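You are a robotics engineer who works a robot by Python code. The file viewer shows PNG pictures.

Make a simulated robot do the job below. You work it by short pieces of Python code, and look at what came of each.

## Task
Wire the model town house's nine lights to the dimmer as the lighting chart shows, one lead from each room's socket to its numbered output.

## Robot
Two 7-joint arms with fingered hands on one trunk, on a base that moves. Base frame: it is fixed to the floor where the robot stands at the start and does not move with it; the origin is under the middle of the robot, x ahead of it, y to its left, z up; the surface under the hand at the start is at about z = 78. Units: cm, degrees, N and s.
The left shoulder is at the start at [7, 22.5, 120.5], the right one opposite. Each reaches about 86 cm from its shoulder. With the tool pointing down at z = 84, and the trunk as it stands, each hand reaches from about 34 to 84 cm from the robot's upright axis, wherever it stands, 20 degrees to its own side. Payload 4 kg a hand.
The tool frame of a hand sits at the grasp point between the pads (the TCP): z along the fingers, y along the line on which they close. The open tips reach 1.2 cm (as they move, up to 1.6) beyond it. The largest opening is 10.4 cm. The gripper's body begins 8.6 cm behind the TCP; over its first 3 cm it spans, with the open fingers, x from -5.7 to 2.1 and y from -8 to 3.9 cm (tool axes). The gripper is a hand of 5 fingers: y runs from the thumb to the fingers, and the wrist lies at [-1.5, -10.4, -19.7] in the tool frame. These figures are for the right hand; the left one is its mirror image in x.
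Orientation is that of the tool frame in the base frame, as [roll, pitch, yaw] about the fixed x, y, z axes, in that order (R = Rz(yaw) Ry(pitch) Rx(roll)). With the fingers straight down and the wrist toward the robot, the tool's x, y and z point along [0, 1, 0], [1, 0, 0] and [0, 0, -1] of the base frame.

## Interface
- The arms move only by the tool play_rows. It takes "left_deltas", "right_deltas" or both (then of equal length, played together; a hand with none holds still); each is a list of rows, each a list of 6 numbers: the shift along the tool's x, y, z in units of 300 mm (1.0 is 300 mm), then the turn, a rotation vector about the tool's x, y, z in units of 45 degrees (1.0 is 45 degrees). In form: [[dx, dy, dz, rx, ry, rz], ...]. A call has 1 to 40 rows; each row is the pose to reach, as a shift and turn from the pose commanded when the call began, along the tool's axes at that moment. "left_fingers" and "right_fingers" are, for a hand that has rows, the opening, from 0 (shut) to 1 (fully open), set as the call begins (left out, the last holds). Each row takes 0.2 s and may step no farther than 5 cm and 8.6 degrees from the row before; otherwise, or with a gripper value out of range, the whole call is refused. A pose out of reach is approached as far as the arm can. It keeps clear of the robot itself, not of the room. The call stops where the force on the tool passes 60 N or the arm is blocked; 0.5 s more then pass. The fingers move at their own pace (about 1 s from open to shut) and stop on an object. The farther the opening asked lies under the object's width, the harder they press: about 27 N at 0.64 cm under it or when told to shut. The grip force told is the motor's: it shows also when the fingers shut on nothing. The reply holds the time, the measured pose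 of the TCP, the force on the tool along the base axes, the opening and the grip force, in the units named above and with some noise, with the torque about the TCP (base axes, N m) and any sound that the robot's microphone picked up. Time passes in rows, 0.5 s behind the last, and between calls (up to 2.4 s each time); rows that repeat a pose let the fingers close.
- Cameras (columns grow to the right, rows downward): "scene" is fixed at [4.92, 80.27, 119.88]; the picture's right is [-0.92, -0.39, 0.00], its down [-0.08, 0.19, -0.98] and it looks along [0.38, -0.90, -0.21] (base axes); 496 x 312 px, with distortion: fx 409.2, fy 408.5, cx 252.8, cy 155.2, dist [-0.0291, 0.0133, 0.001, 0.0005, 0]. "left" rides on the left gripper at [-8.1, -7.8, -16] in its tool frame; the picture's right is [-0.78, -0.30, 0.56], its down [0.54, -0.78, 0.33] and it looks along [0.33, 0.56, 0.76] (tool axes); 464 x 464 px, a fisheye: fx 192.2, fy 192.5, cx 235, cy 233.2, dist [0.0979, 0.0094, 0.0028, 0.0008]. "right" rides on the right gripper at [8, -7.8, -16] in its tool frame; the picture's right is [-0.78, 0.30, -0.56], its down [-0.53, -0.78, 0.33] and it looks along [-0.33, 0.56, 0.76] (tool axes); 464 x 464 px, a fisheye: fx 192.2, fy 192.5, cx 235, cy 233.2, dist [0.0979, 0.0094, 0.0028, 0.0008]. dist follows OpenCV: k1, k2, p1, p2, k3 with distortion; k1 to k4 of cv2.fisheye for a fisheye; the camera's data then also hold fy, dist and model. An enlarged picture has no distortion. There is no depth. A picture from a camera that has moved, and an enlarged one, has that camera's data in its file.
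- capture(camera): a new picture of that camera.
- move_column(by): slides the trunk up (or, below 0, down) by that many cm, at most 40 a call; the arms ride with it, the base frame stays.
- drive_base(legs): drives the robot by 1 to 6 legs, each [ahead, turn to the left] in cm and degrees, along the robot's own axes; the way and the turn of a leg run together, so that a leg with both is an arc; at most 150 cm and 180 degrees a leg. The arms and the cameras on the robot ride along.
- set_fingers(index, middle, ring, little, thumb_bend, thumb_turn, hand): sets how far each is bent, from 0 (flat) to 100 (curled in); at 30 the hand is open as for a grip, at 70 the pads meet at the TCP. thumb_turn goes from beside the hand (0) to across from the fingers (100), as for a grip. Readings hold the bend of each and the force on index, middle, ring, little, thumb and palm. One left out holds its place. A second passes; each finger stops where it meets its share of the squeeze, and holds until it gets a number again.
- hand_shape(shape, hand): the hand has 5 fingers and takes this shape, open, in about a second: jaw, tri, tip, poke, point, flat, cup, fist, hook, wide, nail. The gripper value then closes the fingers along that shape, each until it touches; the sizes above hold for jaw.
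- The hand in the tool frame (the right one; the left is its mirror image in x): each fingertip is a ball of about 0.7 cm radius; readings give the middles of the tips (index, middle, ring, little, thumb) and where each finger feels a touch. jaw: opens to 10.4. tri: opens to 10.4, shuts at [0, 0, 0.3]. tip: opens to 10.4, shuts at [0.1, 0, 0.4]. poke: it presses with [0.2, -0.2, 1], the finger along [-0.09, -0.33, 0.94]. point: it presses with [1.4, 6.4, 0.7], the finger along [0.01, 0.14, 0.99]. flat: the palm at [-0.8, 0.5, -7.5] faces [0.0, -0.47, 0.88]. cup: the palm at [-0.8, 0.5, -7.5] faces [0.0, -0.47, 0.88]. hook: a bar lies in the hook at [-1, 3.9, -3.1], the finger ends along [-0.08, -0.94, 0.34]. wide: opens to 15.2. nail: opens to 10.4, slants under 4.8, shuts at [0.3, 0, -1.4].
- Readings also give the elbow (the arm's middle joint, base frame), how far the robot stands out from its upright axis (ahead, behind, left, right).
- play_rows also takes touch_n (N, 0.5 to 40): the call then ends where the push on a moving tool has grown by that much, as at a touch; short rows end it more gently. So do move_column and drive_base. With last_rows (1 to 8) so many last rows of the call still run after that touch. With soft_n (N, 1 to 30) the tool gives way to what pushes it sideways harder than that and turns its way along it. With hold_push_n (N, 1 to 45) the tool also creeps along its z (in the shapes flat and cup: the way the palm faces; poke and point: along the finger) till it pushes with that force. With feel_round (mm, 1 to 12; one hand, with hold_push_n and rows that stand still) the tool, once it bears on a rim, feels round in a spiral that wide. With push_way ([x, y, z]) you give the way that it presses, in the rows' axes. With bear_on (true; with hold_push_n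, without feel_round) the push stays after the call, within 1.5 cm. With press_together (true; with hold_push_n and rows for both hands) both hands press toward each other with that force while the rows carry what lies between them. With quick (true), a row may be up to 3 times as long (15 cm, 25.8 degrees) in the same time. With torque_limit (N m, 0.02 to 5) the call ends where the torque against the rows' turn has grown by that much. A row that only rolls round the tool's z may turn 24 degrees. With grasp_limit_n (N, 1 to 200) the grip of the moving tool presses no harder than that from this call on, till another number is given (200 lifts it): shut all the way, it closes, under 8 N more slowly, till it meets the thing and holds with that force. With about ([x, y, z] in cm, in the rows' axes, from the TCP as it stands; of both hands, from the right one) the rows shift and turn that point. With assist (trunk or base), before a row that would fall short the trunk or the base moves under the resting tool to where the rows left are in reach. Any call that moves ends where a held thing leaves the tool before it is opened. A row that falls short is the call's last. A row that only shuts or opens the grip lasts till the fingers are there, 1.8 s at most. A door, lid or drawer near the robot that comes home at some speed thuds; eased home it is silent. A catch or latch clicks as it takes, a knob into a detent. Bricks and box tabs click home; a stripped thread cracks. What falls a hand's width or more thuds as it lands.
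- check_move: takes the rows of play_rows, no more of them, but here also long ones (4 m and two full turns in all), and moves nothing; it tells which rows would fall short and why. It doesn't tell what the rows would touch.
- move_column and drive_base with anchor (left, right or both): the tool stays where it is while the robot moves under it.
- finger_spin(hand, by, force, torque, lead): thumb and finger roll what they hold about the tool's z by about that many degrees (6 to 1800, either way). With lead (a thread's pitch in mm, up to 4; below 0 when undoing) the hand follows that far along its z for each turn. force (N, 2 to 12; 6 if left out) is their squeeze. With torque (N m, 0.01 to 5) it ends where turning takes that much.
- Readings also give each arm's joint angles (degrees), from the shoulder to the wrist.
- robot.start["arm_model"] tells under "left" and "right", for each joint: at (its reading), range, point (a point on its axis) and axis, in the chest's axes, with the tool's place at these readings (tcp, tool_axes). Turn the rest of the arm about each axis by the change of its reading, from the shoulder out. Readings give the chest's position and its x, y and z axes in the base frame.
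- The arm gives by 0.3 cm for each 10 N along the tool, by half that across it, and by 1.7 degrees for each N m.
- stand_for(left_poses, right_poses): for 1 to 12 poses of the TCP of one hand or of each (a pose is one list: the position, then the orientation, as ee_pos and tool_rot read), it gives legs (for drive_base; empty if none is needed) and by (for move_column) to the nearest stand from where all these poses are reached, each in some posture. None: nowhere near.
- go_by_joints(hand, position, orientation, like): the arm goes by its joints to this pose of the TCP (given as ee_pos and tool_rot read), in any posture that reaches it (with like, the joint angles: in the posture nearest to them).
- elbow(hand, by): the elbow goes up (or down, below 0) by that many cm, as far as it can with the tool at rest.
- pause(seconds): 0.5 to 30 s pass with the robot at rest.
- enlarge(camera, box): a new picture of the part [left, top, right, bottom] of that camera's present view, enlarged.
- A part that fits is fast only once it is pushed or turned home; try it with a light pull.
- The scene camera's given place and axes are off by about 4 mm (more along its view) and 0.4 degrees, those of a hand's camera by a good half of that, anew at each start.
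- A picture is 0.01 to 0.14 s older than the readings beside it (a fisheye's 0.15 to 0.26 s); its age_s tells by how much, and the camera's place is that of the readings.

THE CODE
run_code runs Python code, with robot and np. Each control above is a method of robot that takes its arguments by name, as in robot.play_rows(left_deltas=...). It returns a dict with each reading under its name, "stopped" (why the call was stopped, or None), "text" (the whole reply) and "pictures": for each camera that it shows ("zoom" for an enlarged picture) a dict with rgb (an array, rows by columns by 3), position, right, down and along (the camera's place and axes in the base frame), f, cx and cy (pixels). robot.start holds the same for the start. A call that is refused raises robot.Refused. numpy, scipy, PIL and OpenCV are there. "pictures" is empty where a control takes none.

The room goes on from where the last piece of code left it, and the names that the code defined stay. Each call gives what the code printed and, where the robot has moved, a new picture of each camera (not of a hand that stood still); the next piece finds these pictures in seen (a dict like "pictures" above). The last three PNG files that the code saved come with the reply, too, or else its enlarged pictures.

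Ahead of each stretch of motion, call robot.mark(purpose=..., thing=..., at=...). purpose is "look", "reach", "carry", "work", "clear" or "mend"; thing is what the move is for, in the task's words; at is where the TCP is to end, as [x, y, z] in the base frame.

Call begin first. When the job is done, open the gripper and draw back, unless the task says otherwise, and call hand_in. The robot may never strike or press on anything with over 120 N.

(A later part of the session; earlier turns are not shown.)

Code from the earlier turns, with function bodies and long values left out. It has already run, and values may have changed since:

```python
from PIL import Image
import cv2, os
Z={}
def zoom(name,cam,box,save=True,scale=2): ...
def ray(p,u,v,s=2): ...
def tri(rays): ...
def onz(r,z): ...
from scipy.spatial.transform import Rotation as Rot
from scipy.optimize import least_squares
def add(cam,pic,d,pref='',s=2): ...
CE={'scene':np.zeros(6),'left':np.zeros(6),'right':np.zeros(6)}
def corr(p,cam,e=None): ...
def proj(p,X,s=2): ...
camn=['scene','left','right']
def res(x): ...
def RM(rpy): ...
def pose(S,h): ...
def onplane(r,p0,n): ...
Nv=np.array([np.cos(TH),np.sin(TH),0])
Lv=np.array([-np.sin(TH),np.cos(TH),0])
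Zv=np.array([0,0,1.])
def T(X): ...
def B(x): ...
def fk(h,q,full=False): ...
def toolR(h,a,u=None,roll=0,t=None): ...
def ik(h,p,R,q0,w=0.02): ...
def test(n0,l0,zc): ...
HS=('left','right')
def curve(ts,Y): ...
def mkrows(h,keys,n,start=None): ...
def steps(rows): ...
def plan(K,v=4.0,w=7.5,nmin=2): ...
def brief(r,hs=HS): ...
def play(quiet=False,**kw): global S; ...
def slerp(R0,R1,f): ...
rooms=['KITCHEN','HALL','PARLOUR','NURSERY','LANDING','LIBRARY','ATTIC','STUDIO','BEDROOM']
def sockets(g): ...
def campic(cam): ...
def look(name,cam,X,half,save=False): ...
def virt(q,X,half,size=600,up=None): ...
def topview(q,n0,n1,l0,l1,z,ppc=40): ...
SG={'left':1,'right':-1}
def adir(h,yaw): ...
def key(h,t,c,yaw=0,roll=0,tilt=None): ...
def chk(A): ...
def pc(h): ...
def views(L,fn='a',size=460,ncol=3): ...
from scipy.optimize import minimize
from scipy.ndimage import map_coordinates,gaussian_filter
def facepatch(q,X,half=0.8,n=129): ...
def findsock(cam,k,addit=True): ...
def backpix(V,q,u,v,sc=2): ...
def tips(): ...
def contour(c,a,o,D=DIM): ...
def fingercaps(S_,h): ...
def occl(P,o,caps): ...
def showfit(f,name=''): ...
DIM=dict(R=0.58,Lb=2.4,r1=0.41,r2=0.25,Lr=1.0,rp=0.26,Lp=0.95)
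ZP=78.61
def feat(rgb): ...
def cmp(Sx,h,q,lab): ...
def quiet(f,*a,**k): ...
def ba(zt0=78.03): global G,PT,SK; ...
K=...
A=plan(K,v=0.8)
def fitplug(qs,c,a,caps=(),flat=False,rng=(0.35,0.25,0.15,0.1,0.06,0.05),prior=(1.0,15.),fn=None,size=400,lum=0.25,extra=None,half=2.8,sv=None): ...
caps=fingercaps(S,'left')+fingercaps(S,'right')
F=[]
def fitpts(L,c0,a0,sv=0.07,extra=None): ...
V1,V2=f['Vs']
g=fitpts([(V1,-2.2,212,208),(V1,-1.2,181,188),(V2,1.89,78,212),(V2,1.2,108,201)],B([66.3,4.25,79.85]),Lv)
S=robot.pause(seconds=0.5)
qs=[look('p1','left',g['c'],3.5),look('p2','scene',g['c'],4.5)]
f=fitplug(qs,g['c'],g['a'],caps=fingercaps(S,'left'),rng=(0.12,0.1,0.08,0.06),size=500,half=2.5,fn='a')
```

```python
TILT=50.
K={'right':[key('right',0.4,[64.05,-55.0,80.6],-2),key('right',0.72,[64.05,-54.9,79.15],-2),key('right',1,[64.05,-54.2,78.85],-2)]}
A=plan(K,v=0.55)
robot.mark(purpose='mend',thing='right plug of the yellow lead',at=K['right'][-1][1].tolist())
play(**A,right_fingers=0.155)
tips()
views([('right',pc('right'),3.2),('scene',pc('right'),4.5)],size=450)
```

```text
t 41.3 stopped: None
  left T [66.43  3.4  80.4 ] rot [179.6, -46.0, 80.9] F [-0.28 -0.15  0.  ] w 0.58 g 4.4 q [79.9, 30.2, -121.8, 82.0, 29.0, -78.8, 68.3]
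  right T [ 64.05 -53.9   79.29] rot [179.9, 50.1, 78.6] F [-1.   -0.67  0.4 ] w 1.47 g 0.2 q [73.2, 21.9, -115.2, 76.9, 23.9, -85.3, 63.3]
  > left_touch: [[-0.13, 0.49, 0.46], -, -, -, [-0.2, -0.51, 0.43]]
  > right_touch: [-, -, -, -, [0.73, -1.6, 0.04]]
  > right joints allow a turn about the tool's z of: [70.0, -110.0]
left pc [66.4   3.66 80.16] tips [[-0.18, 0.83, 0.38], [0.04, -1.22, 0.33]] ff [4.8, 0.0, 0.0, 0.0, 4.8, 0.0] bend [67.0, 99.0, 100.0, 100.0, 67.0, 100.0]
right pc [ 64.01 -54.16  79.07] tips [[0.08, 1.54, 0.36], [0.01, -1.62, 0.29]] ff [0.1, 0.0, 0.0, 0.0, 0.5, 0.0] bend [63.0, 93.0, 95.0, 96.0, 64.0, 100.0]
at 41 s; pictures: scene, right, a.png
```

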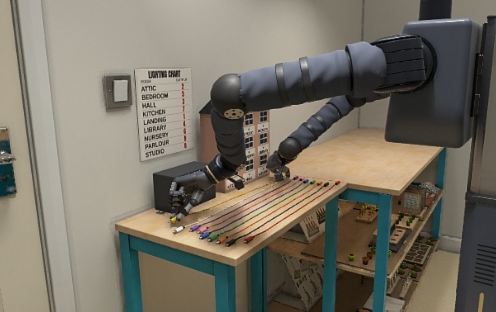

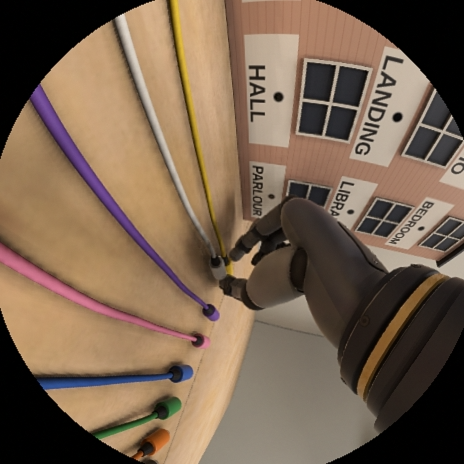

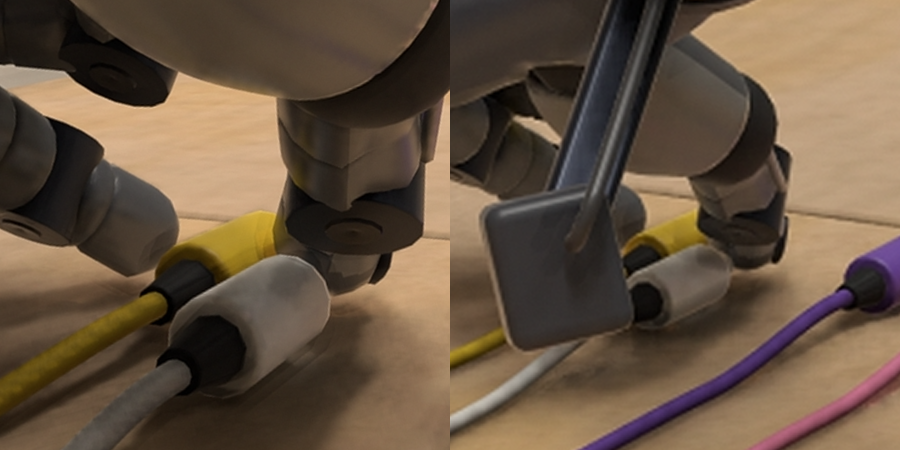

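```python
K={'right':[key('right',0.4,[64.05,-54.4,78.95],-2),key('right',1,[64.05,-54.4,78.55],-2)]}
A=plan(K,v=0.25)
play(**A,touch_n=1.5)
print(S['right_finger forces'],T(pc('right')))
play(right_deltas=[[0]*6]*3,right_fingers=0,grasp_limit_n=7.5)
tips()
views([('right',pc('right'),2.8),('scene',pc('right'),4.5)],size=450)
```

```text
t 42.6 stopped: stopped in row 3 (right hand): the force on the tool changed by as much as was asked; the commanded pose now lies on the row's line, as far along as the tool got
  left T [66.43  3.42 80.4 ] rot [179.6, -46.0, 80.9] F [-0.59 -0.71  0.  ] w 0.58 g 4.5 q [79.9, 30.2, -121.8, 82.1, 29.0, -78.8, 68.3]
  right T [ 64.1  -54.04  79.08] rot [179.9, 50.1, 78.6] F [-0.18  1.09  0.5 ] w 1.51 g 0.0 q [73.8, 21.7, -116.6, 76.6, 24.7, -84.5, 64.1]
  > left_touch: [[-0.25, 0.47, 0.52], -, -, -, [-0.16, -0.69, 0.38]]
  > right joints allow a turn about the tool's z of: [70.0, -110.0]
  > stopped in row 3 (right hand): the force on the tool changed by as much as was asked; the commanded pose now lies on the row's line, as far along as the tool got
[0.2, 0.0, 0.0, 0.1, 0.2, 0.0] [ 64.06 -54.31  78.86]
t 43.7 stopped: None
  left T [66.43  3.41 80.4 ] rot [179.6, -46.0, 80.9] F [ 0.48 -0.43  0.1 ] w 0.58 g 4.3 q [79.9, 30.2, -121.8, 82.1, 29.0, -78.8, 68.3]
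  right T [ 64.1  -54.08  79.1 ] rot [179.8, 50.1, 78.6] F [ 0.74 -0.79  0.8 ] w 0.87 g 3.0 q [73.8, 21.7, -116.6, 76.7, 24.7, -84.5, 64.1]
  > left_touch: [[-0.14, 0.42, 0.51], -, -, -, [-0.23, -0.56, 0.44]]
  > right_touch: [[0.2, 0.63, 0.57], -, -, -, [0.23, -0.64, 0.41]]
  > right joints allow a turn about the tool's z of: [70.0, -110.0]
left pc [66.4   3.67 80.16] tips [[-0.18, 0.83, 0.38], [0.04, -1.22, 0.33]] ff [4.8, 0.1, 0.0, 0.1, 4.8, 0.0] bend [67.0, 99.0, 100.0, 100.0, 67.0, 100.0]
right pc [ 64.06 -54.35  78.88] tips [[0.13, 1.03, 0.36], [-0.02, -1.22, 0.29]] ff [7.6, 0.0, 0.1, 0.0, 6.3, 0.1] bend [67.0, 96.0, 98.0, 99.0, 66.0, 100.0]
at 44 s; pictures: scene, right, a.png
```

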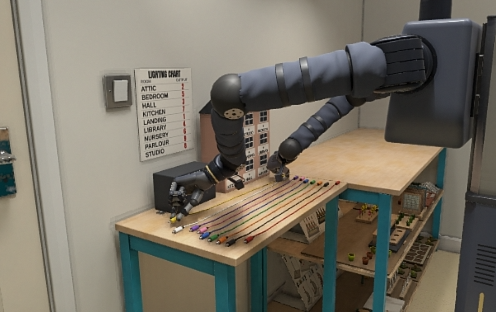

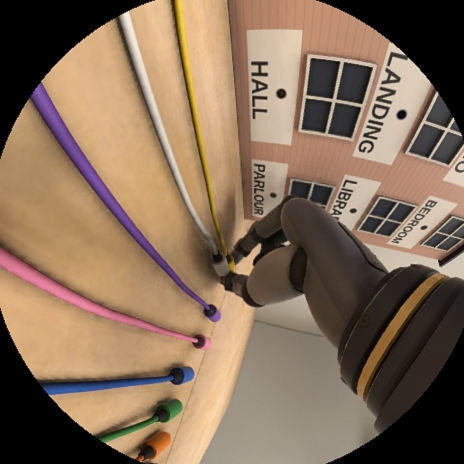

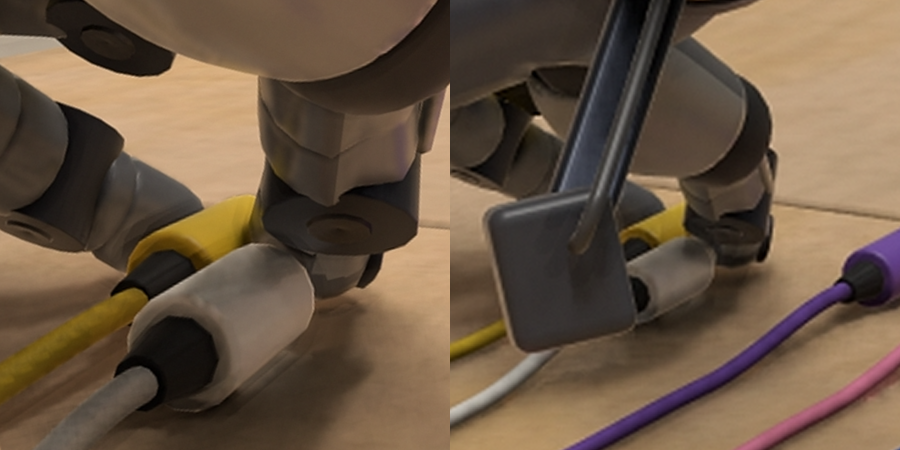

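```python
robot.mark(purpose='mend',thing='left plug of the yellow lead',at=B([66.2,4.3,79.1]).tolist())
K={'left':[key('left',1,[66.4,3.66,79.15],0,tilt=46)]}
play(quiet=True,**plan(K,v=0.6))
K={'left':[key('left',0.3,[66.35,3.66,79.15],0,tilt=46),key('left',0.7,[66.2,4.45,79.1],-4),key('left',1,[66.2,4.45,78.6],-4)]}
play(**plan(K,v=0.35),left_fingers=0.155,touch_n=1.5)
tips()
qs=[look('p1','left',B([66.15,4.7,ZP]),3.5),look('p2','scene',B([66.15,4.7,ZP]),4.5)]
f=fitplug(qs,B([66.15,4.7,ZP]),adir('left',-4),caps=fingercaps(S,'left'),flat=True,size=450,half=2.8,fn='a');showfit(f);print(f['sh'])
```

```text
t 47.9 stopped: stopped in row 8 (left hand): the force on the tool changed by as much as was asked; the commanded pose now lies on the row's line, as far along as the tool got
  left T [66.25  4.18 79.11] rot [179.9, -49.7, 84.5] F [ 0.02 -0.71  0.6 ] w 1.46 g 0.0 q [76.9, 26.6, -121.5, 75.9, 30.0, -82.1, 67.9]
  right T [ 64.11 -54.25  79.16] rot [179.7, 50.1, 78.4] F [-0.35 -0.36  1.6 ] w 0.83 g 3.3 q [73.9, 21.7, -116.6, 76.8, 24.7, -84.6, 64.1]
  > left_touch: [[-0.28, 1.71, 1.22], -, -, -, [-0.26, -1.88, 1.38]]
  > right_touch: [[0.22, 0.47, 0.62], -, -, -, [0.19, -0.66, 0.41]]
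  > left joints allow a turn about the tool's z of: [110.0, -70.0]
  > stopped in row 8 (left hand): the force on the tool changed by as much as was asked; the commanded pose now lies on the row's line, as far along as the tool got
left pc [66.2   4.45 78.88] tips [[-0.04, 1.53, 0.4], [0.05, -1.63, 0.29]] ff [0.8, 0.0, 0.1, 0.1, 0.4, 0.1] bend [63.0, 93.0, 95.0, 96.0, 65.0, 100.0]
right pc [ 64.07 -54.52  78.94] tips [[0.13, 1.03, 0.36], [-0.05, -1.3, 0.35]] ff [3.6, 0.0, 0.0, 0.0, 3.4, 0.1] bend [67.0, 98.0, 100.0, 100.0, 66.0, 100.0]
 c [66.34  4.49 78.61] az 95.9 el 0.2 sd [0.06 0.08 0.01 0.75 0.26] [48, 36] 0.23
[ 0.03 -0.01  0.    0.03]
at 48 s; pictures: scene, left, a.png
```

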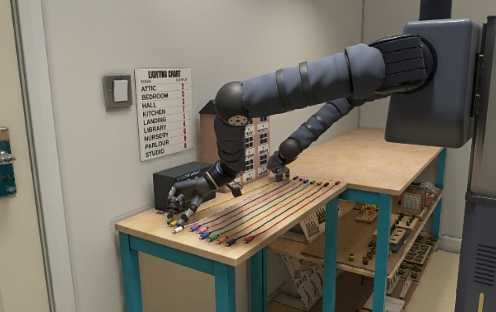

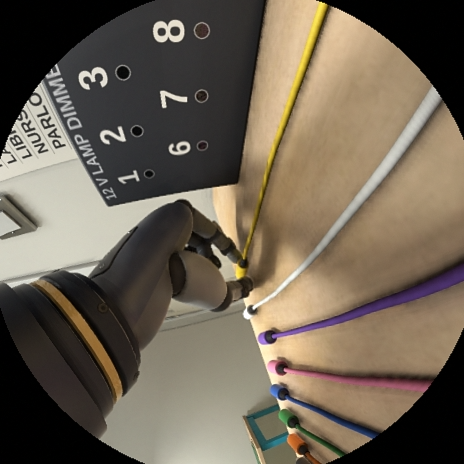

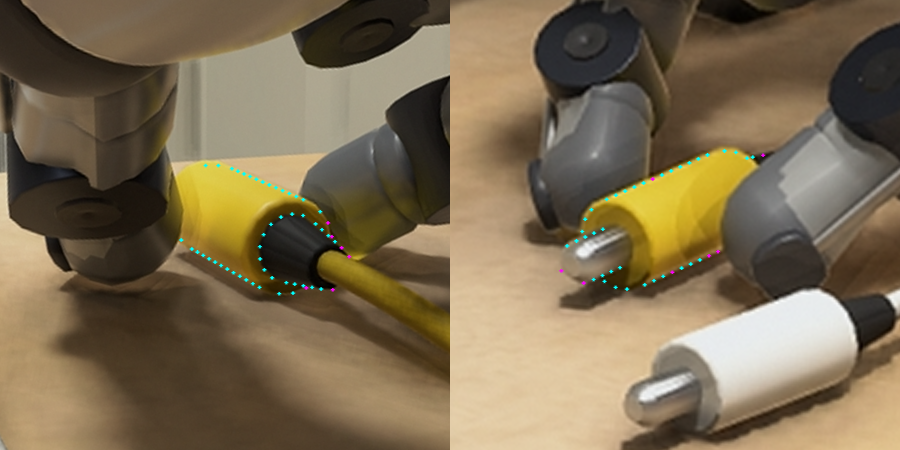

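```python
play(quiet=True,left_deltas=[[0]*6]*3,left_fingers=0,grasp_limit_n=7.5)
tips()
def carry(kl,kr,gap=1.0,lift=6.,roll=(0,0),nmid=63.):
    K={}
    for h,k,ro in zip(HS,(kl,kr),roll):
        c0=T(pc(h));s=T(SK[k]);e=s+[-2.35-gap,0,0.27];R0=pose(S,h)[1]
        y0=np.degrees(np.arctan2(R0[:,2]@Nv,SG[h]*R0[:,2]@Lv))
        zm=max(c0[2]+lift,0.35*c0[2]+0.65*e[2]+1.5)
        K[h]=[key(h,0.2,[min(c0[0],65.5),c0[1]-SG[h]*0.4,c0[2]+3],y0+3),
              key(h,0.58,[min(nmid,0.45*c0[0]+0.55*e[0]),0.45*c0[1]+0.55*e[1],zm],55,roll=ro*.5),
              key(h,0.84,[e[0]-1.8,e[1]+0.08*(c0[1]-e[1]),e[2]+0.5],85,roll=ro*.95),key(h,1,e,90,roll=ro)]
    return K
K=carry('D7','KITCHEN');A=plan(K,v=3.5,w=8.2)
if chk(A):
    robot.mark(purpose='carry',thing='yellow lead to output 7 and the Kitchen socket',at=K['right'][-1][1].tolist())
    play(**A);tips()
    views([('left',pc('left'),3.5),('right',pc('left'),3.5),('scene',pc('left'),4),('right',pc('right'),3.5),('left',pc('right'),3.5),('scene',pc('right'),4)],size=400)
```

```text
left pc [66.21  4.48 78.92] tips [[-0.18, 1.12, 0.4], [0.0, -1.06, 0.28]] ff [9.5, 0.0, 0.0, 0.1, 7.3, 0.0] bend [66.0, 95.0, 98.0, 99.0, 67.0, 100.0]
right pc [ 64.08 -54.52  78.95] tips [[0.13, 1.03, 0.36], [-0.05, -1.3, 0.35]] ff [3.4, 0.0, 0.0, 0.1, 3.3, 0.0] bend [67.0, 98.0, 100.0, 100.0, 66.0, 100.0]
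23 rows; every row is in reach
t 54.0 stopped: None
  left T [67.91 -9.9  81.64] rot [180.0, -49.7, -9.6] F [-0.26  0.36  0.3 ] w 0.52 g 3.5 q [71.8, 48.0, -109.0, 88.2, -30.5, -3.8, 46.6]
  right T [ 67.81 -30.92  81.71] rot [179.4, 49.9, 170.2] F [0.44 0.38 0.1 ] w 0.71 g 3.3 q [77.8, 25.7, -117.6, 82.6, -17.9, -12.8, 44.5]
  > left_touch: [[-0.2, 0.67, 0.51], -, -, -, [-0.23, -0.61, 0.37]]
  > right_touch: [[0.18, 0.48, 0.49], -, -, -, [0.13, -0.61, 0.42]]
  > left joints allow a turn about the tool's z of: [40.0, -150.0]
  > right joints allow a turn about the tool's z of: [140.0, -30.0]
left pc [68.17 -9.88 81.41] tips [[-0.11, 1.08, 0.48], [0.06, -1.22, 0.29]] ff [3.4, 0.0, 0.0, 0.1, 3.5, 0.0] bend [66.0, 98.0, 99.0, 100.0, 68.0, 100.0]
right pc [ 68.07 -30.94  81.48] tips [[0.13, 1.03, 0.36], [-0.05, -1.3, 0.35]] ff [3.1, 0.1, 0.1, 0.0, 3.1, 0.0] bend [67.0, 98.0, 99.0, 100.0, 66.0, 100.0]
at 54 s; pictures: scene, right, left, a.png
```

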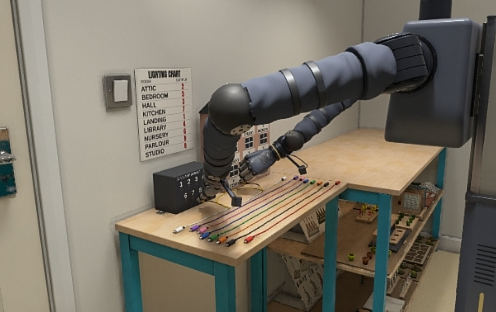

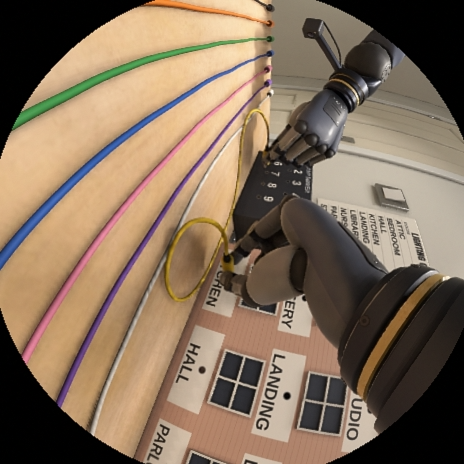

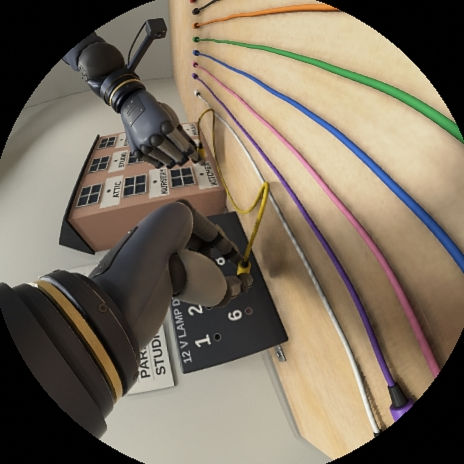

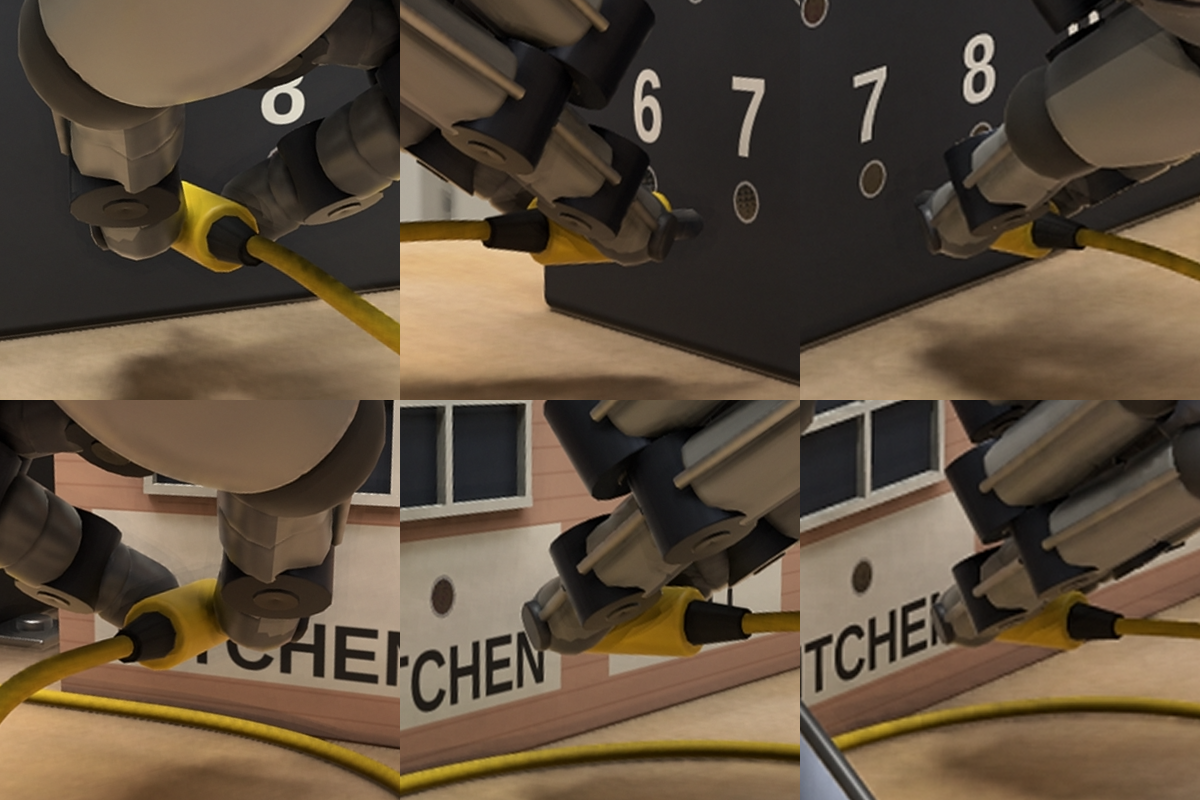

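```python
V=[Z['V%d'%i] for i in range(6)];Q=[Z['v%d'%i] for i in range(6)]
gl=fitpts([(V[0],-2.2,252,249),(V[0],-1.2,218,234),(V[1],-2.2,87,234),(V[1],-1.2,143,234),(V[1],1.89,288,222),(V[2],-2.2,277,236),(V[2],-1.2,238,229)],pc('left'),Nv);showfit(gl,'L')
gr=fitpts([(V[3],-2.2,130,245),(V[3],-1.2,163,232),(V[4],-2.2,343,222),(V[4],-1.2,291,222),(V[5],-2.2,315,226),(V[5],-1.2,278,220)],pc('right'),Nv);showfit(gr,'R')
caps=fingercaps(S,'left')+fingercaps(S,'right')
fl=fitplug(Q[:3],gl['c'],gl['a'],caps=caps,rng=(0.12,0.1,0.08,0.06),size=380,half=2.6);showfit(fl,'L');print(fl['sh'])
fr=fitplug(Q[3:],gr['c'],gr['a'],caps=caps,rng=(0.12,0.1,0.08,0.06),size=380,half=2.6);showfit(fr,'R');print(fr['sh'])
Image.fromarray(np.vstack([np.hstack(fl['ims']),np.hstack(fr['ims'])])).save('a.png')
zoom('b','scene',[165,160,300,245],scale=2);
```

```text
L c [68.24 -9.78 80.98] az 1.3 el -1.2 sd [0.06 0.06 0.05 0.75 0.46] 7 1.07
R c [ 67.5  -31.18  81.21] az -4.4 el -2.8 sd [0.05 0.08 0.06 1.59 1.15] 6 0.54
L c [ 68.24 -10.02  80.94] az -2.0 el -2.8 sd [0.06 0.08 0.05 1.08 0.48] [44, 32, 23] 0.44
[-0.02  0.04 -0.18  0.02  0.02 -0.03]
R c [ 67.42 -31.07  81.26] az 0.4 el -2.4 sd [0.06 0.09 0.05 0.77 0.3 ] [44, 37, 25] 0.38
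[-0.1   0.02  0.02  0.09  0.02 -0.03]
b (312, 496, 3) {'position': array([  4.92,  80.27, 119.88]), 'right': array([-0.92, -0.39,  0.  ]), 'down': array([-0.08,  0.19, -0.98]), 'along': array([ 0.38, -0.9 , -0.21]), 'f': 1494.5, 'cx': 322.5, 'cy': -17.7, 'age_s': 0.044}
at 54 s; pictures: a.png, b.png
```

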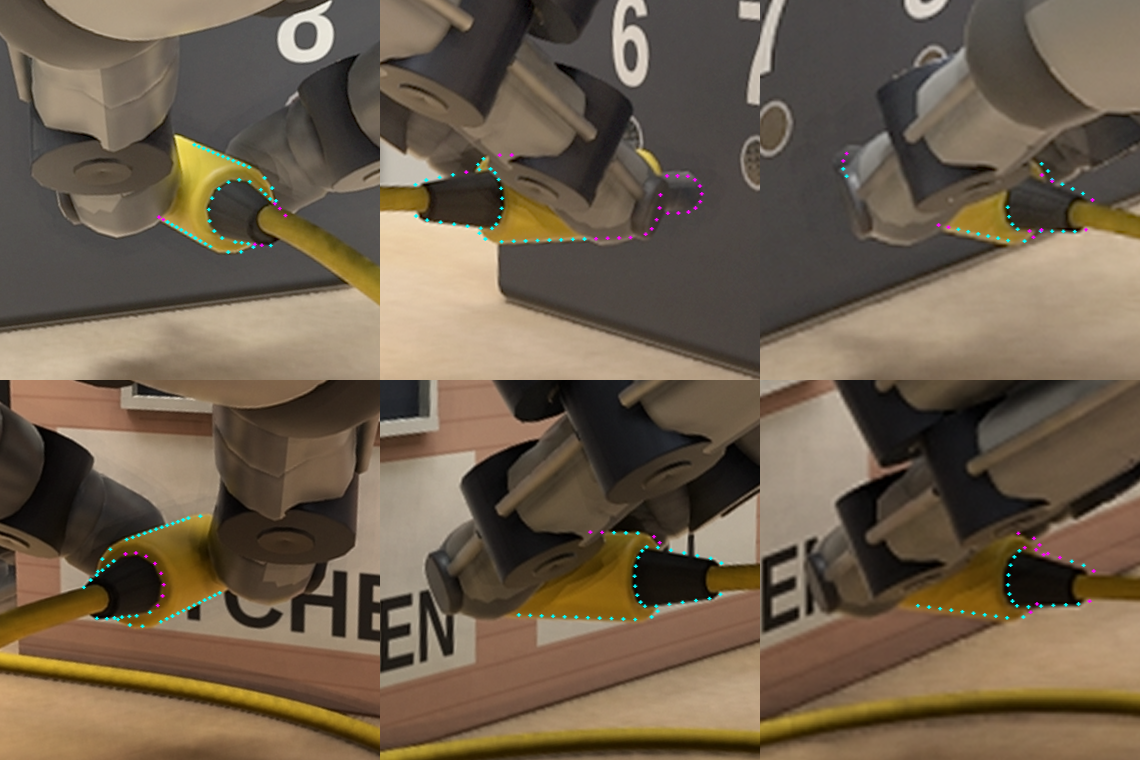

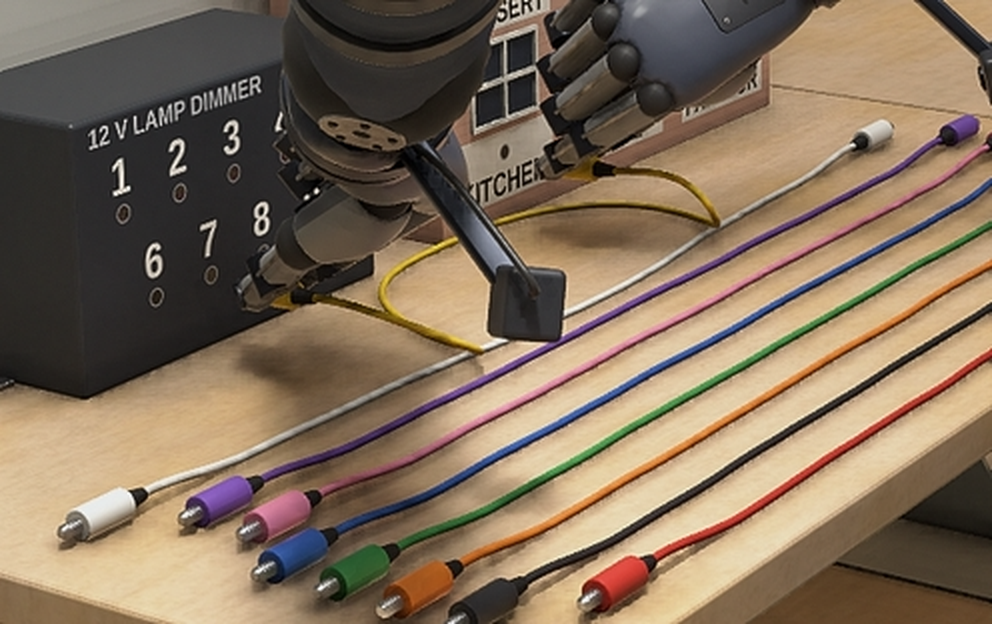

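```python
_corr0=corr if '_corr0' not in globals() else _corr0
def corr(p,cam,e=None):
    if e is None:e=CE[cam]+p.get('vc',0)
    return _corr0(p,cam,e)
def sockobs(cam,k):
    p=corr(campic(cam),cam);d=SK[k]-p['position'];dist=np.linalg.norm(d)
    if d@p['along']/dist<0.5 or d@Nv/dist<0.2:return None
    try:q=look('tmp',cam,SK[k],1.5 if cam!='scene' else 3)
    except robot.Refused:return None
    im,P=facepatch(q,SK[k],1.0,161);g=gaussian_filter(im.astype(float).mean(2),0.8 if dist<30 else 1.6);ppc=80.
    rr=np.linspace(0.2,0.48,22)*ppc;an=np.arange(48)*np.pi/24
    def cost(c):
        v=map_coordinates(g,[80+c[1]+rr[:,None]*np.sin(an),80+c[0]+rr[:,None]*np.cos(an)],order=1)
        return (v.var(1).mean()+2)/(v.var()+2)
    c0=min([(x,y) for x in range(-33,34,3) for y in range(-24,25,3)],key=cost)
    s=minimize(cost,c0,method='Nelder-Mead',options={'initial_simplex':np.array(c0)+np.array([[0,0],[1,0],[0,1.]]),'xatol':0.05})
    if s.fun>(0.2 if cam!='scene' else 0.3):return None
    X=SK[k]-s.x[0]/ppc*Lv-s.x[1]/ppc*Zv
    return q,proj(P,X,1),T(X-SK[k])[1:]
VC={}
def calview(cam,keys,near=None,show=True):
    O=[(k,)+o for k in keys for o in[sockobs(cam,k)] if o]
    if not O:VC[cam]=(np.zeros(6),0.1);print(cam,'no sockets');return
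    sv=np.array([.08,.08,.08,.12,.12,.12])
    def res(v):
        r=[v/sv]
        for k,q,uv,_ in O:
            P=corr(q,cam,CE[cam]+v);d=SK[k]-P['position'];z=d@P['along'];dist=np.linalg.norm(d)
            r.append((proj(P,SK[k],1)-uv)/q['f']*z*z/dist/(0.012+dist*0.0003))
        return np.concatenate(r)
    s=least_squares(res,np.zeros(6),loss='soft_l1',f_scale=2);VC[cam]=(s.x,0.025 if cam!='scene' else 0.035)
    if show:print(cam,' '.join('%s(%.2f,%.2f)'%(k[:4],*d) for k,_,_,d in O),'res %.1f'%np.sqrt(np.mean(s.fun[6:]**2)))
def lookc(cam,X,half):
    q=look('tmp',cam,X,half);q['vc'],q['sv']=VC.get(cam,(np.zeros(6),0.1));return q
DK=['D%d'%i for i in range(1,10)]
def calall():
    for cam in camn:calview(cam,DK+rooms[:6] if cam!='right' else ['D5','D6','D7','D8','D9','D1','D2','D3']+rooms)
calall()
def report(f,k,h):
    tip=f['c']+f['a']*(1.2+0.95);d=T(SK[k]-tip);a=T(f['a'])
    print(h,k,'tip->socket',np.round(d,2).tolist(),'az %.1f el %.1f'%(np.degrees(np.arctan2(a[1],a[0])),np.degrees(np.arcsin(a[2]))),'c-pinch',np.round(T(f['c']-pc(h)),2).tolist(),'sd',f['sd'],f['n'],'sh',f['sh'])
FIT={}
def measure(h,k,c=None,a=None,rng=(0.2,0.15,0.1,0.08,0.06,0.05),cams=None,lum=0.25):
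    cams=cams or [h,'right' if h=='left' else 'left','scene']
    c=pc(h)+B([0.1,0,-0.3]) if c is None else c;a=Nv if a is None else a
    qs=[lookc(cam,c,3.6) for cam in cams]
    f=fitplug(qs,c,a,caps=fingercaps(S,'left')+fingercaps(S,'right'),rng=rng,size=380,half=2.6,lum=lum,prior=(0.6,6.));f['qs']=qs;FIT[h]=f;report(f,k,h);return f
fl=measure('left','D7',gl['c'],gl['a']);fr=measure('right','KITCHEN',fr['c'],fr['a'])
Image.fromarray(np.vstack([np.hstack(fl['ims']),np.hstack(fr['ims'])])).save('a.png')
```

```text
scene D1(-0.01,-0.02) D2(0.00,-0.02) D3(-0.01,-0.02) D6(-0.00,-0.01) D7(-0.02,-0.01) KITC(-0.04,-0.01) LAND(-0.01,-0.02) LIBR(-0.01,-0.01) res 0.1
left D1(0.02,0.03) D6(0.03,0.00) KITC(-0.00,-0.10) PARL(0.12,-0.18) NURS(-0.07,-0.09) res 0.5
right D7(0.02,-0.10) D8(0.01,-0.09) D9(0.00,-0.09) D2(0.04,-0.10) D3(0.03,-0.09) HALL(-0.05,-0.02) LAND(-0.03,-0.01) res 0.1
left D7 tip->socket [1.17, 0.25, 0.33] az -1.9 el -2.7 c-pinch [-0.05, -0.04, -0.42] sd [0.03 0.03 0.02 1.02 0.47] [47, 30, 24] sh [ 0.    0.02 -0.01 -0.01 -0.   -0.03]
right KITCHEN tip->socket [1.96, 0.0, 0.21] az 0.4 el -2.3 c-pinch [-0.73, 0.0, -0.18] sd [0.02 0.03 0.02 0.74 0.31] [50, 36, 27] sh [-0.01  0.01  0.01 -0.   -0.   -0.02]
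at 54 s; pictures: a.png
```

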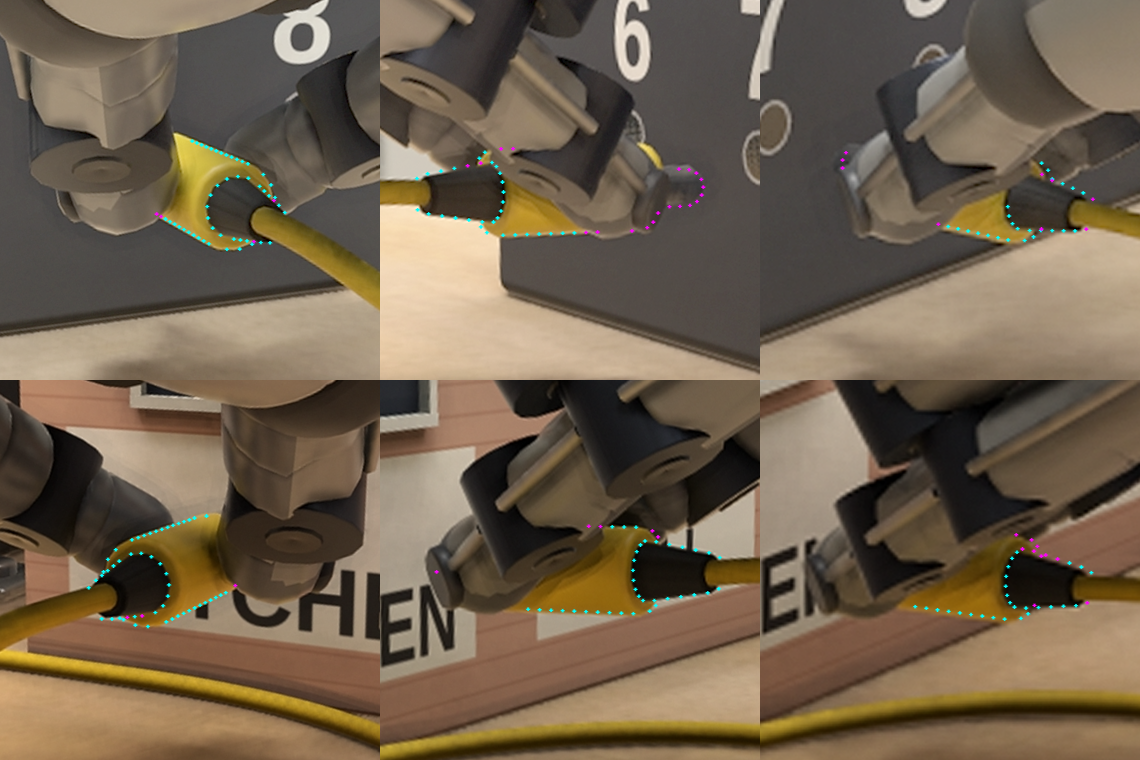

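```python
def aligned(h,k,depth,f=None):
    """TCP pose that puts the pin tip 'depth' into socket k, square to the face"""
    f=f or FIT[h];p,R=pose(S,h);ax=np.cross(f['a'],Nv);Q=Rot.from_rotvec(ax/(np.linalg.norm(ax)+1e-9)*np.arcsin(np.linalg.norm(ax))).as_matrix()
    tip=f['c']+f['a']*2.15
    return SK[k]+Nv*depth+Q@(p-tip),Q@R
def rowsfrom(h,poses):
    p0,R0=pose(S,h)
    return [np.r_[R0.T@(p-p0)/30,np.degrees(Rot.from_matrix(R0.T@R).as_rotvec())/45].tolist() for p,R in poses]
def insrows(h,k,depth,f=None):
    f=f or FIT[h];gap=T(SK[k]-f['c']-f['a']*2.15)[0];p0,R0=pose(S,h)
    p1,R1=aligned(h,k,-0.55,f);P=[(0.5*(p0+p1),slerp(R0,R1,0.5)),(p1,R1)]
    P+=[aligned(h,k,d,f) for d in np.linspace(-0.35,depth,7)]
    return rowsfrom(h,P)
robot.mark(purpose='work',thing='yellow lead into output 7',at=aligned('left','D7',0.95)[0].tolist())
play(left_deltas=insrows('left','D7',1.1),touch_n=3)
tips();calall()
p,R=pose(S,'left')
fl=measure('left','D7',pc('left')+B([-0.05,0,-0.42]))
Image.fromarray(np.hstack(fl['ims'])).save('a.png')
```

```text
t 56.5 stopped: stopped in row 9 (left hand): the force on the tool changed by as much as was asked; the commanded pose now lies on the row's line, as far along as the tool got
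  left T [69.63 -9.72 81.78] rot [179.9, -52.6, -7.4] F [0.44 0.99 0.2 ] w 0.51 g 5.6 q [68.9, 47.1, -105.1, 86.0, -32.1, -5.5, 45.8]
  right T [ 67.77 -30.88  81.69] rot [179.4, 49.9, 170.2] F [-0.26  0.36  0.1 ] w 0.71 g 3.1 q [77.7, 25.7, -117.6, 82.6, -18.0, -12.8, 44.5]
  > right_touch: [[0.2, 0.49, 0.53], -, -, -, [0.22, -0.67, 0.41]]
  > left joints allow a turn about the tool's z of: [40.0, -120.0]
  > stopped in row 9 (left hand): the force on the tool changed by as much as was asked; the commanded pose now lies on the row's line, as far along as the tool got
left pc [69.91 -9.68 81.57] tips [[-0.19, 0.46, 0.3], [-0.03, -0.6, 0.16]] ff [0.0, 0.0, 0.0, 0.0, 0.0, 0.1] bend [71.0, 100.0, 100.0, 100.0, 68.0, 100.0]
right pc [ 68.04 -30.91  81.46] tips [[0.13, 1.03, 0.36], [-0.05, -1.3, 0.35]] ff [3.0, 0.0, 0.1, 0.1, 3.1, 0.0] bend [67.0, 98.0, 99.0, 100.0, 66.0, 100.0]
scene D1(-0.00,-0.03) D2(0.01,-0.02) D3(-0.01,-0.02) D6(-0.00,-0.01) KITC(-0.04,-0.01) LAND(-0.01,-0.02) LIBR(-0.01,-0.01) res 0.1
left D1(-0.07,0.04) D6(-0.07,0.01) D9(-0.11,-0.01) KITC(-0.12,-0.05) PARL(0.05,-0.09) NURS(-0.16,-0.03) res 0.5
right D8(-0.04,-0.10) D9(-0.04,-0.09) D3(-0.02,-0.09) HALL(-0.09,-0.03) LAND(-0.07,-0.02) res 0.2
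left D7 tip->socket [-0.61, -0.42, -0.23] az 4.8 el 5.6 c-pinch [0.02, 0.19, -0.32] sd [0.04 0.05 0.02 2.05 0.89] [2, 8, 11] sh [ 0.    0.   -0.   -0.   -0.01  0.01]
at 57 s; pictures: scene, left, a.png
```

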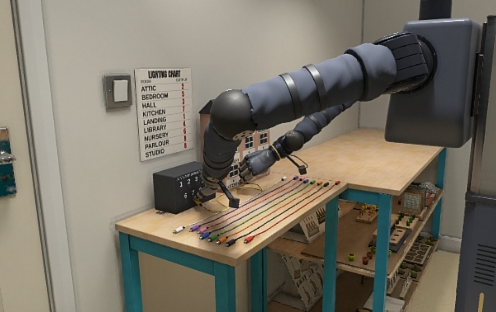

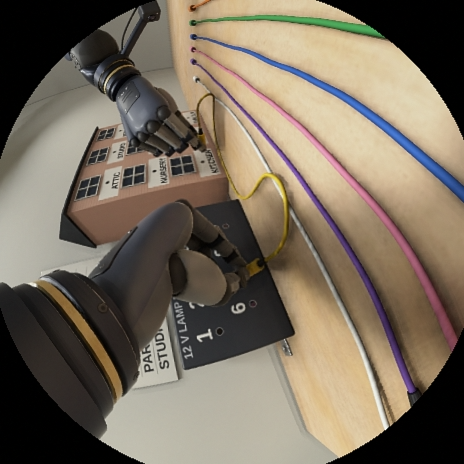

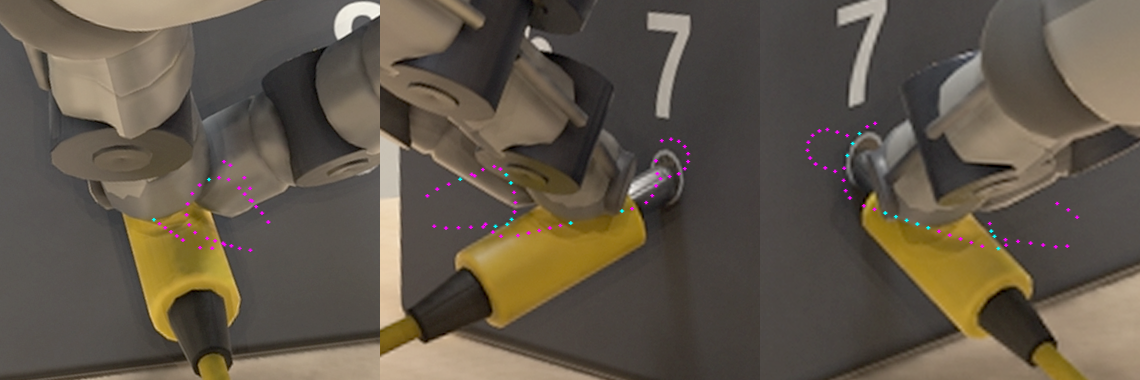

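```python
V=fl['Vs']
g=fitpts([(V[0],-2.2,213,358),(V[0],-1.2,196,304),(V[1],-2.2,40,323),(V[1],-1.2,98,290),(V[1],1.89,283,180),(V[2],-2.2,283,348),(V[2],-1.2,245,308)],pc('left')+B([-0.3,0,-1.2]),B([0.83,0,0.55]),sv=0.03);showfit(g,'L')
fl=measure('left','D7',g['c'],g['a'],rng=(0.12,0.1,0.08,0.06));showfit(fl)
print(T(SK['D7']),'tip ball',T(fl['c']+fl['a']*1.89))
q=lookc('right',SK['D7'],1.5);a=virt(q,SK['D7'],1.2,380)['rgb'];a=(255*(a/255.)**0.6).astype(np.uint8)
Image.fromarray(np.hstack(fl['ims']+[a])).save('a.png')
```

```text
L c [69.7  -9.48 80.37] az -8.7 el 25.4 sd [0.03 0.04 0.02 0.95 0.57] 7 0.80
left D7 tip->socket [-0.13, 0.01, -0.01] az -8.7 el 25.7 c-pinch [-0.25, 0.23, -1.27] sd [0.02 0.02 0.02 0.33 0.34] [43, 50, 48] sh [-0.    0.01 -0.01 -0.01  0.01 -0.01]
 c [69.66 -9.45 80.3 ] az -8.7 el 25.7 sd [0.02 0.02 0.02 0.33 0.34] [43, 50, 48] 0.55
[71.45 -9.73 81.22] tip ball [71.34 -9.71 81.12]
at 57 s; pictures: a.png
```

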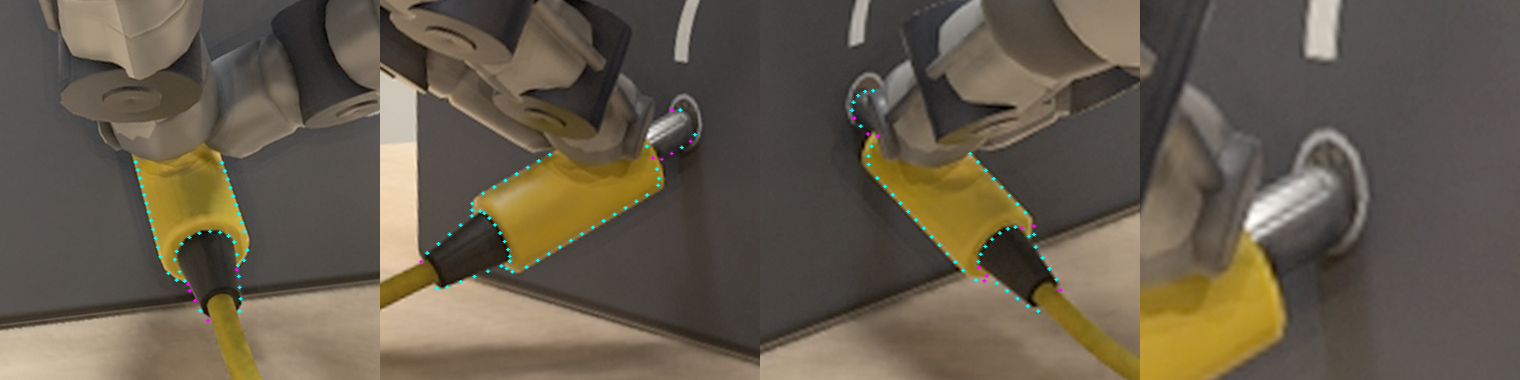

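```python
c=T(fl['c']-0.35*fl['a']);c0=T(pc('left'))
K={'left':[key('left',0.3,c0+[-0.15,0.1,0.0],94,tilt=53),key('left',1,c+[0,0,-0.05],98.5,tilt=57)]}
A=plan(K,v=0.5)
robot.mark(purpose='mend',thing='yellow plug at output 7',at=K['left'][-1][1].tolist())
play(quiet=True,**A,left_fingers=0.17);print(S['stopped'])
tips();calall()
fl=measure('left','D7',fl['c'],fl['a'],rng=(0.15,0.1,0.08,0.06));showfit(fl)
Image.fromarray(np.hstack(fl['ims'])).save('a.png')
```

```text
None
left pc [69.24 -9.26 80.22] tips [[-0.12, 1.55, 0.43], [-0.03, -1.75, 0.34]] ff [0.0, 0.0, 0.0, 0.0, 0.0, 0.1] bend [62.0, 93.0, 95.0, 96.0, 63.0, 100.0]
right pc [ 68.04 -30.91  81.46] tips [[0.13, 1.03, 0.36], [-0.05, -1.3, 0.35]] ff [2.9, 0.0, 0.0, 0.0, 3.1, 0.0] bend [67.0, 98.0, 99.0, 100.0, 66.0, 100.0]
scene D1(-0.01,-0.03) D2(0.01,-0.02) D6(-0.00,-0.01) D7(-0.02,-0.01) res 0.1
left D1(0.05,-0.04) D6(0.03,-0.06) KITC(-0.04,0.03) NURS(-0.09,0.06) res 0.5
right D6(0.00,-0.11) D7(-0.02,-0.11) D8(-0.03,-0.10) D9(-0.03,-0.09) D2(-0.00,-0.10) D3(-0.01,-0.09) HALL(-0.08,-0.03) LAND(-0.06,-0.02) res 0.1
left D7 tip->socket [-0.17, 0.04, -0.09] az -9.9 el 27.1 c-pinch [0.5, -0.19, 0.12] sd [0.08 0.11 0.05 3.85 1.54] [3, 9, 6] sh [-0.   -0.01  0.    0.01  0.    0.  ]
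 c [69.73 -9.45 80.34] az -9.9 el 27.1 sd [0.08 0.11 0.05 3.85 1.54] [3, 9, 6] 0.22
at 59 s; pictures: scene, left, a.png
```

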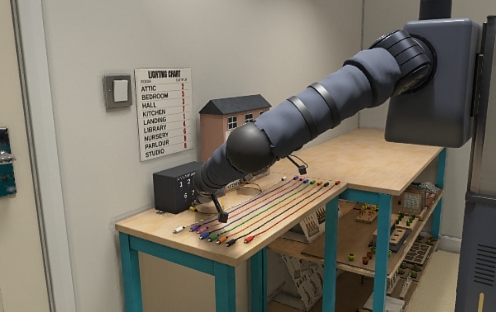

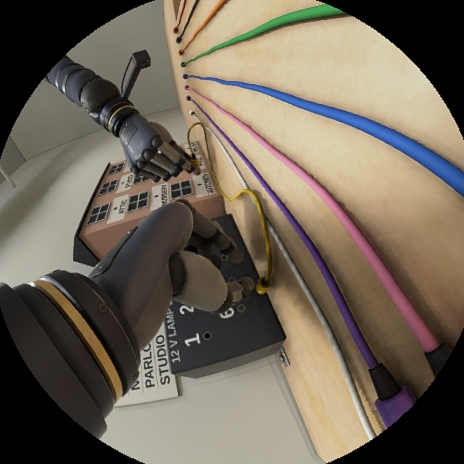

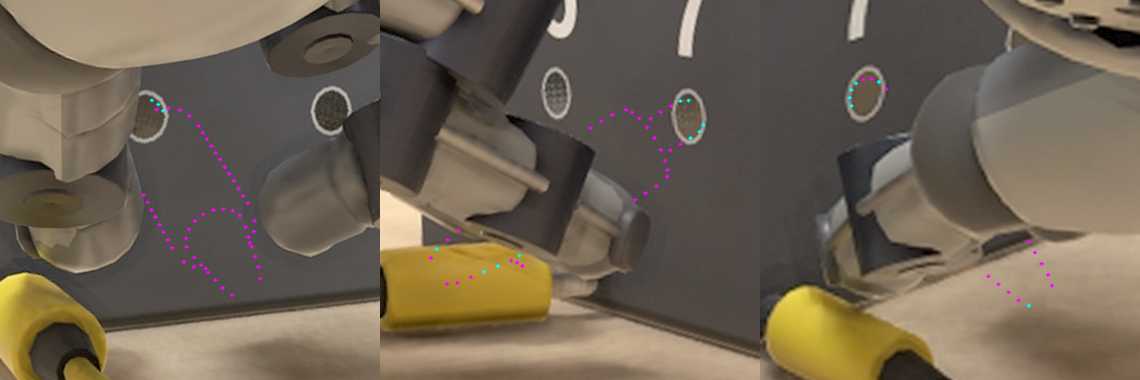

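```python
brief(S);print(S['left_elbow'],S['chest position'])
X=B([67.8,-7.8,78.7])
ims=[];Vs=[];qs=[]
for cam in('left','right','scene'):
    q=lookc(cam,X,5);V=virt(q,X,3.6,400);Vs.append(V);qs.append(q);ims.append((255*(V['rgb']/255.)**0.75).astype(np.uint8))
Image.fromarray(np.hstack(ims)).save('a.png')
```

```text
t 58.6 stopped: None
  left T [68.94 -9.25 80.41] rot [179.6, -57.0, -17.6] F [0.13 0.43 0.  ] w 1.73 g 0.0 q [49.7, 47.9, -79.1, 79.9, -37.2, 12.5, 29.6]
  right T [ 67.77 -30.88  81.69] rot [179.4, 49.9, 170.2] F [ 0.39 -0.54  0.2 ] w 0.71 g 3.1 q [77.7, 25.7, -117.6, 82.6, -18.0, -12.8, 44.5]
  > right_touch: [[0.17, 0.5, 0.48], -, -, -, [0.23, -0.7, 0.4]]
  > left joints allow a turn about the tool's z of: [200.0, -100.0]
[34.38, 13.54, 105.41] [-0.13, -25.79, 120.4]
at 59 s; pictures: a.png
```

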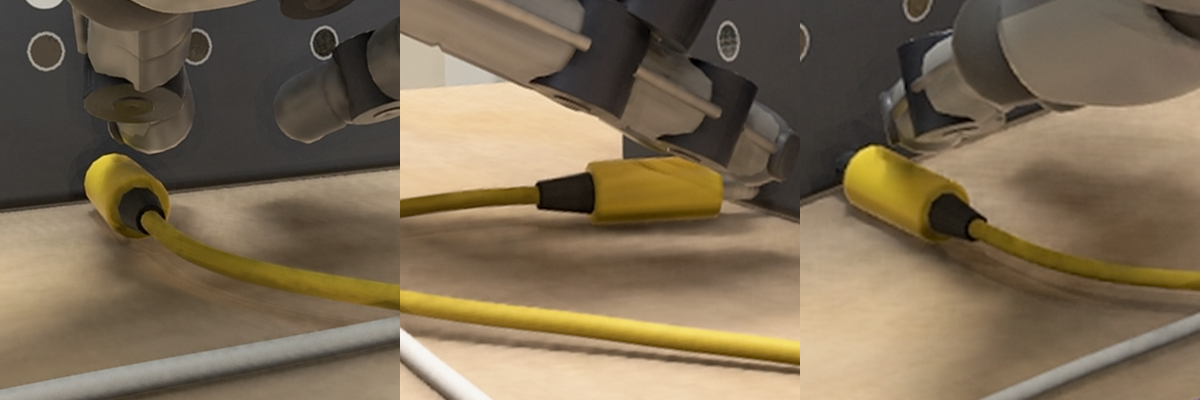

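```python
V=Vs
g=fitpts([(V[0],-2.2,150,223),(V[0],-1.2,140,211),(V[1],-2.2,139,195),(V[1],-1.2,194,192),(V[1],1.2,316,190),(V[2],-2.2,173,229),(V[2],-1.2,143,213)],X,Nv,sv=0.03);showfit(g,'L')
fl=measure('left','D7',g['c'],g['a'],rng=(0.15,0.1,0.08,0.06));showfit(fl)
Image.fromarray(np.hstack(fl['ims'])).save('a.png')
```

```text
L c [69.38 -7.11 78.56] az -15.9 el -0.7 sd [0.03 0.04 0.02 1.26 0.58] 7 0.71
left D7 tip->socket [0.03, -2.19, 2.55] az -13.3 el 1.2 c-pinch [0.09, 2.21, -1.6] sd [0.02 0.02 0.02 0.32 0.26] [61, 53, 55] sh [-0.01  0.01 -0.   -0.01  0.01 -0.02]
 c [69.33 -7.05 78.62] az -13.3 el 1.2 sd [0.02 0.02 0.02 0.32 0.26] [61, 53, 55] 0.53
at 59 s; pictures: a.png
```

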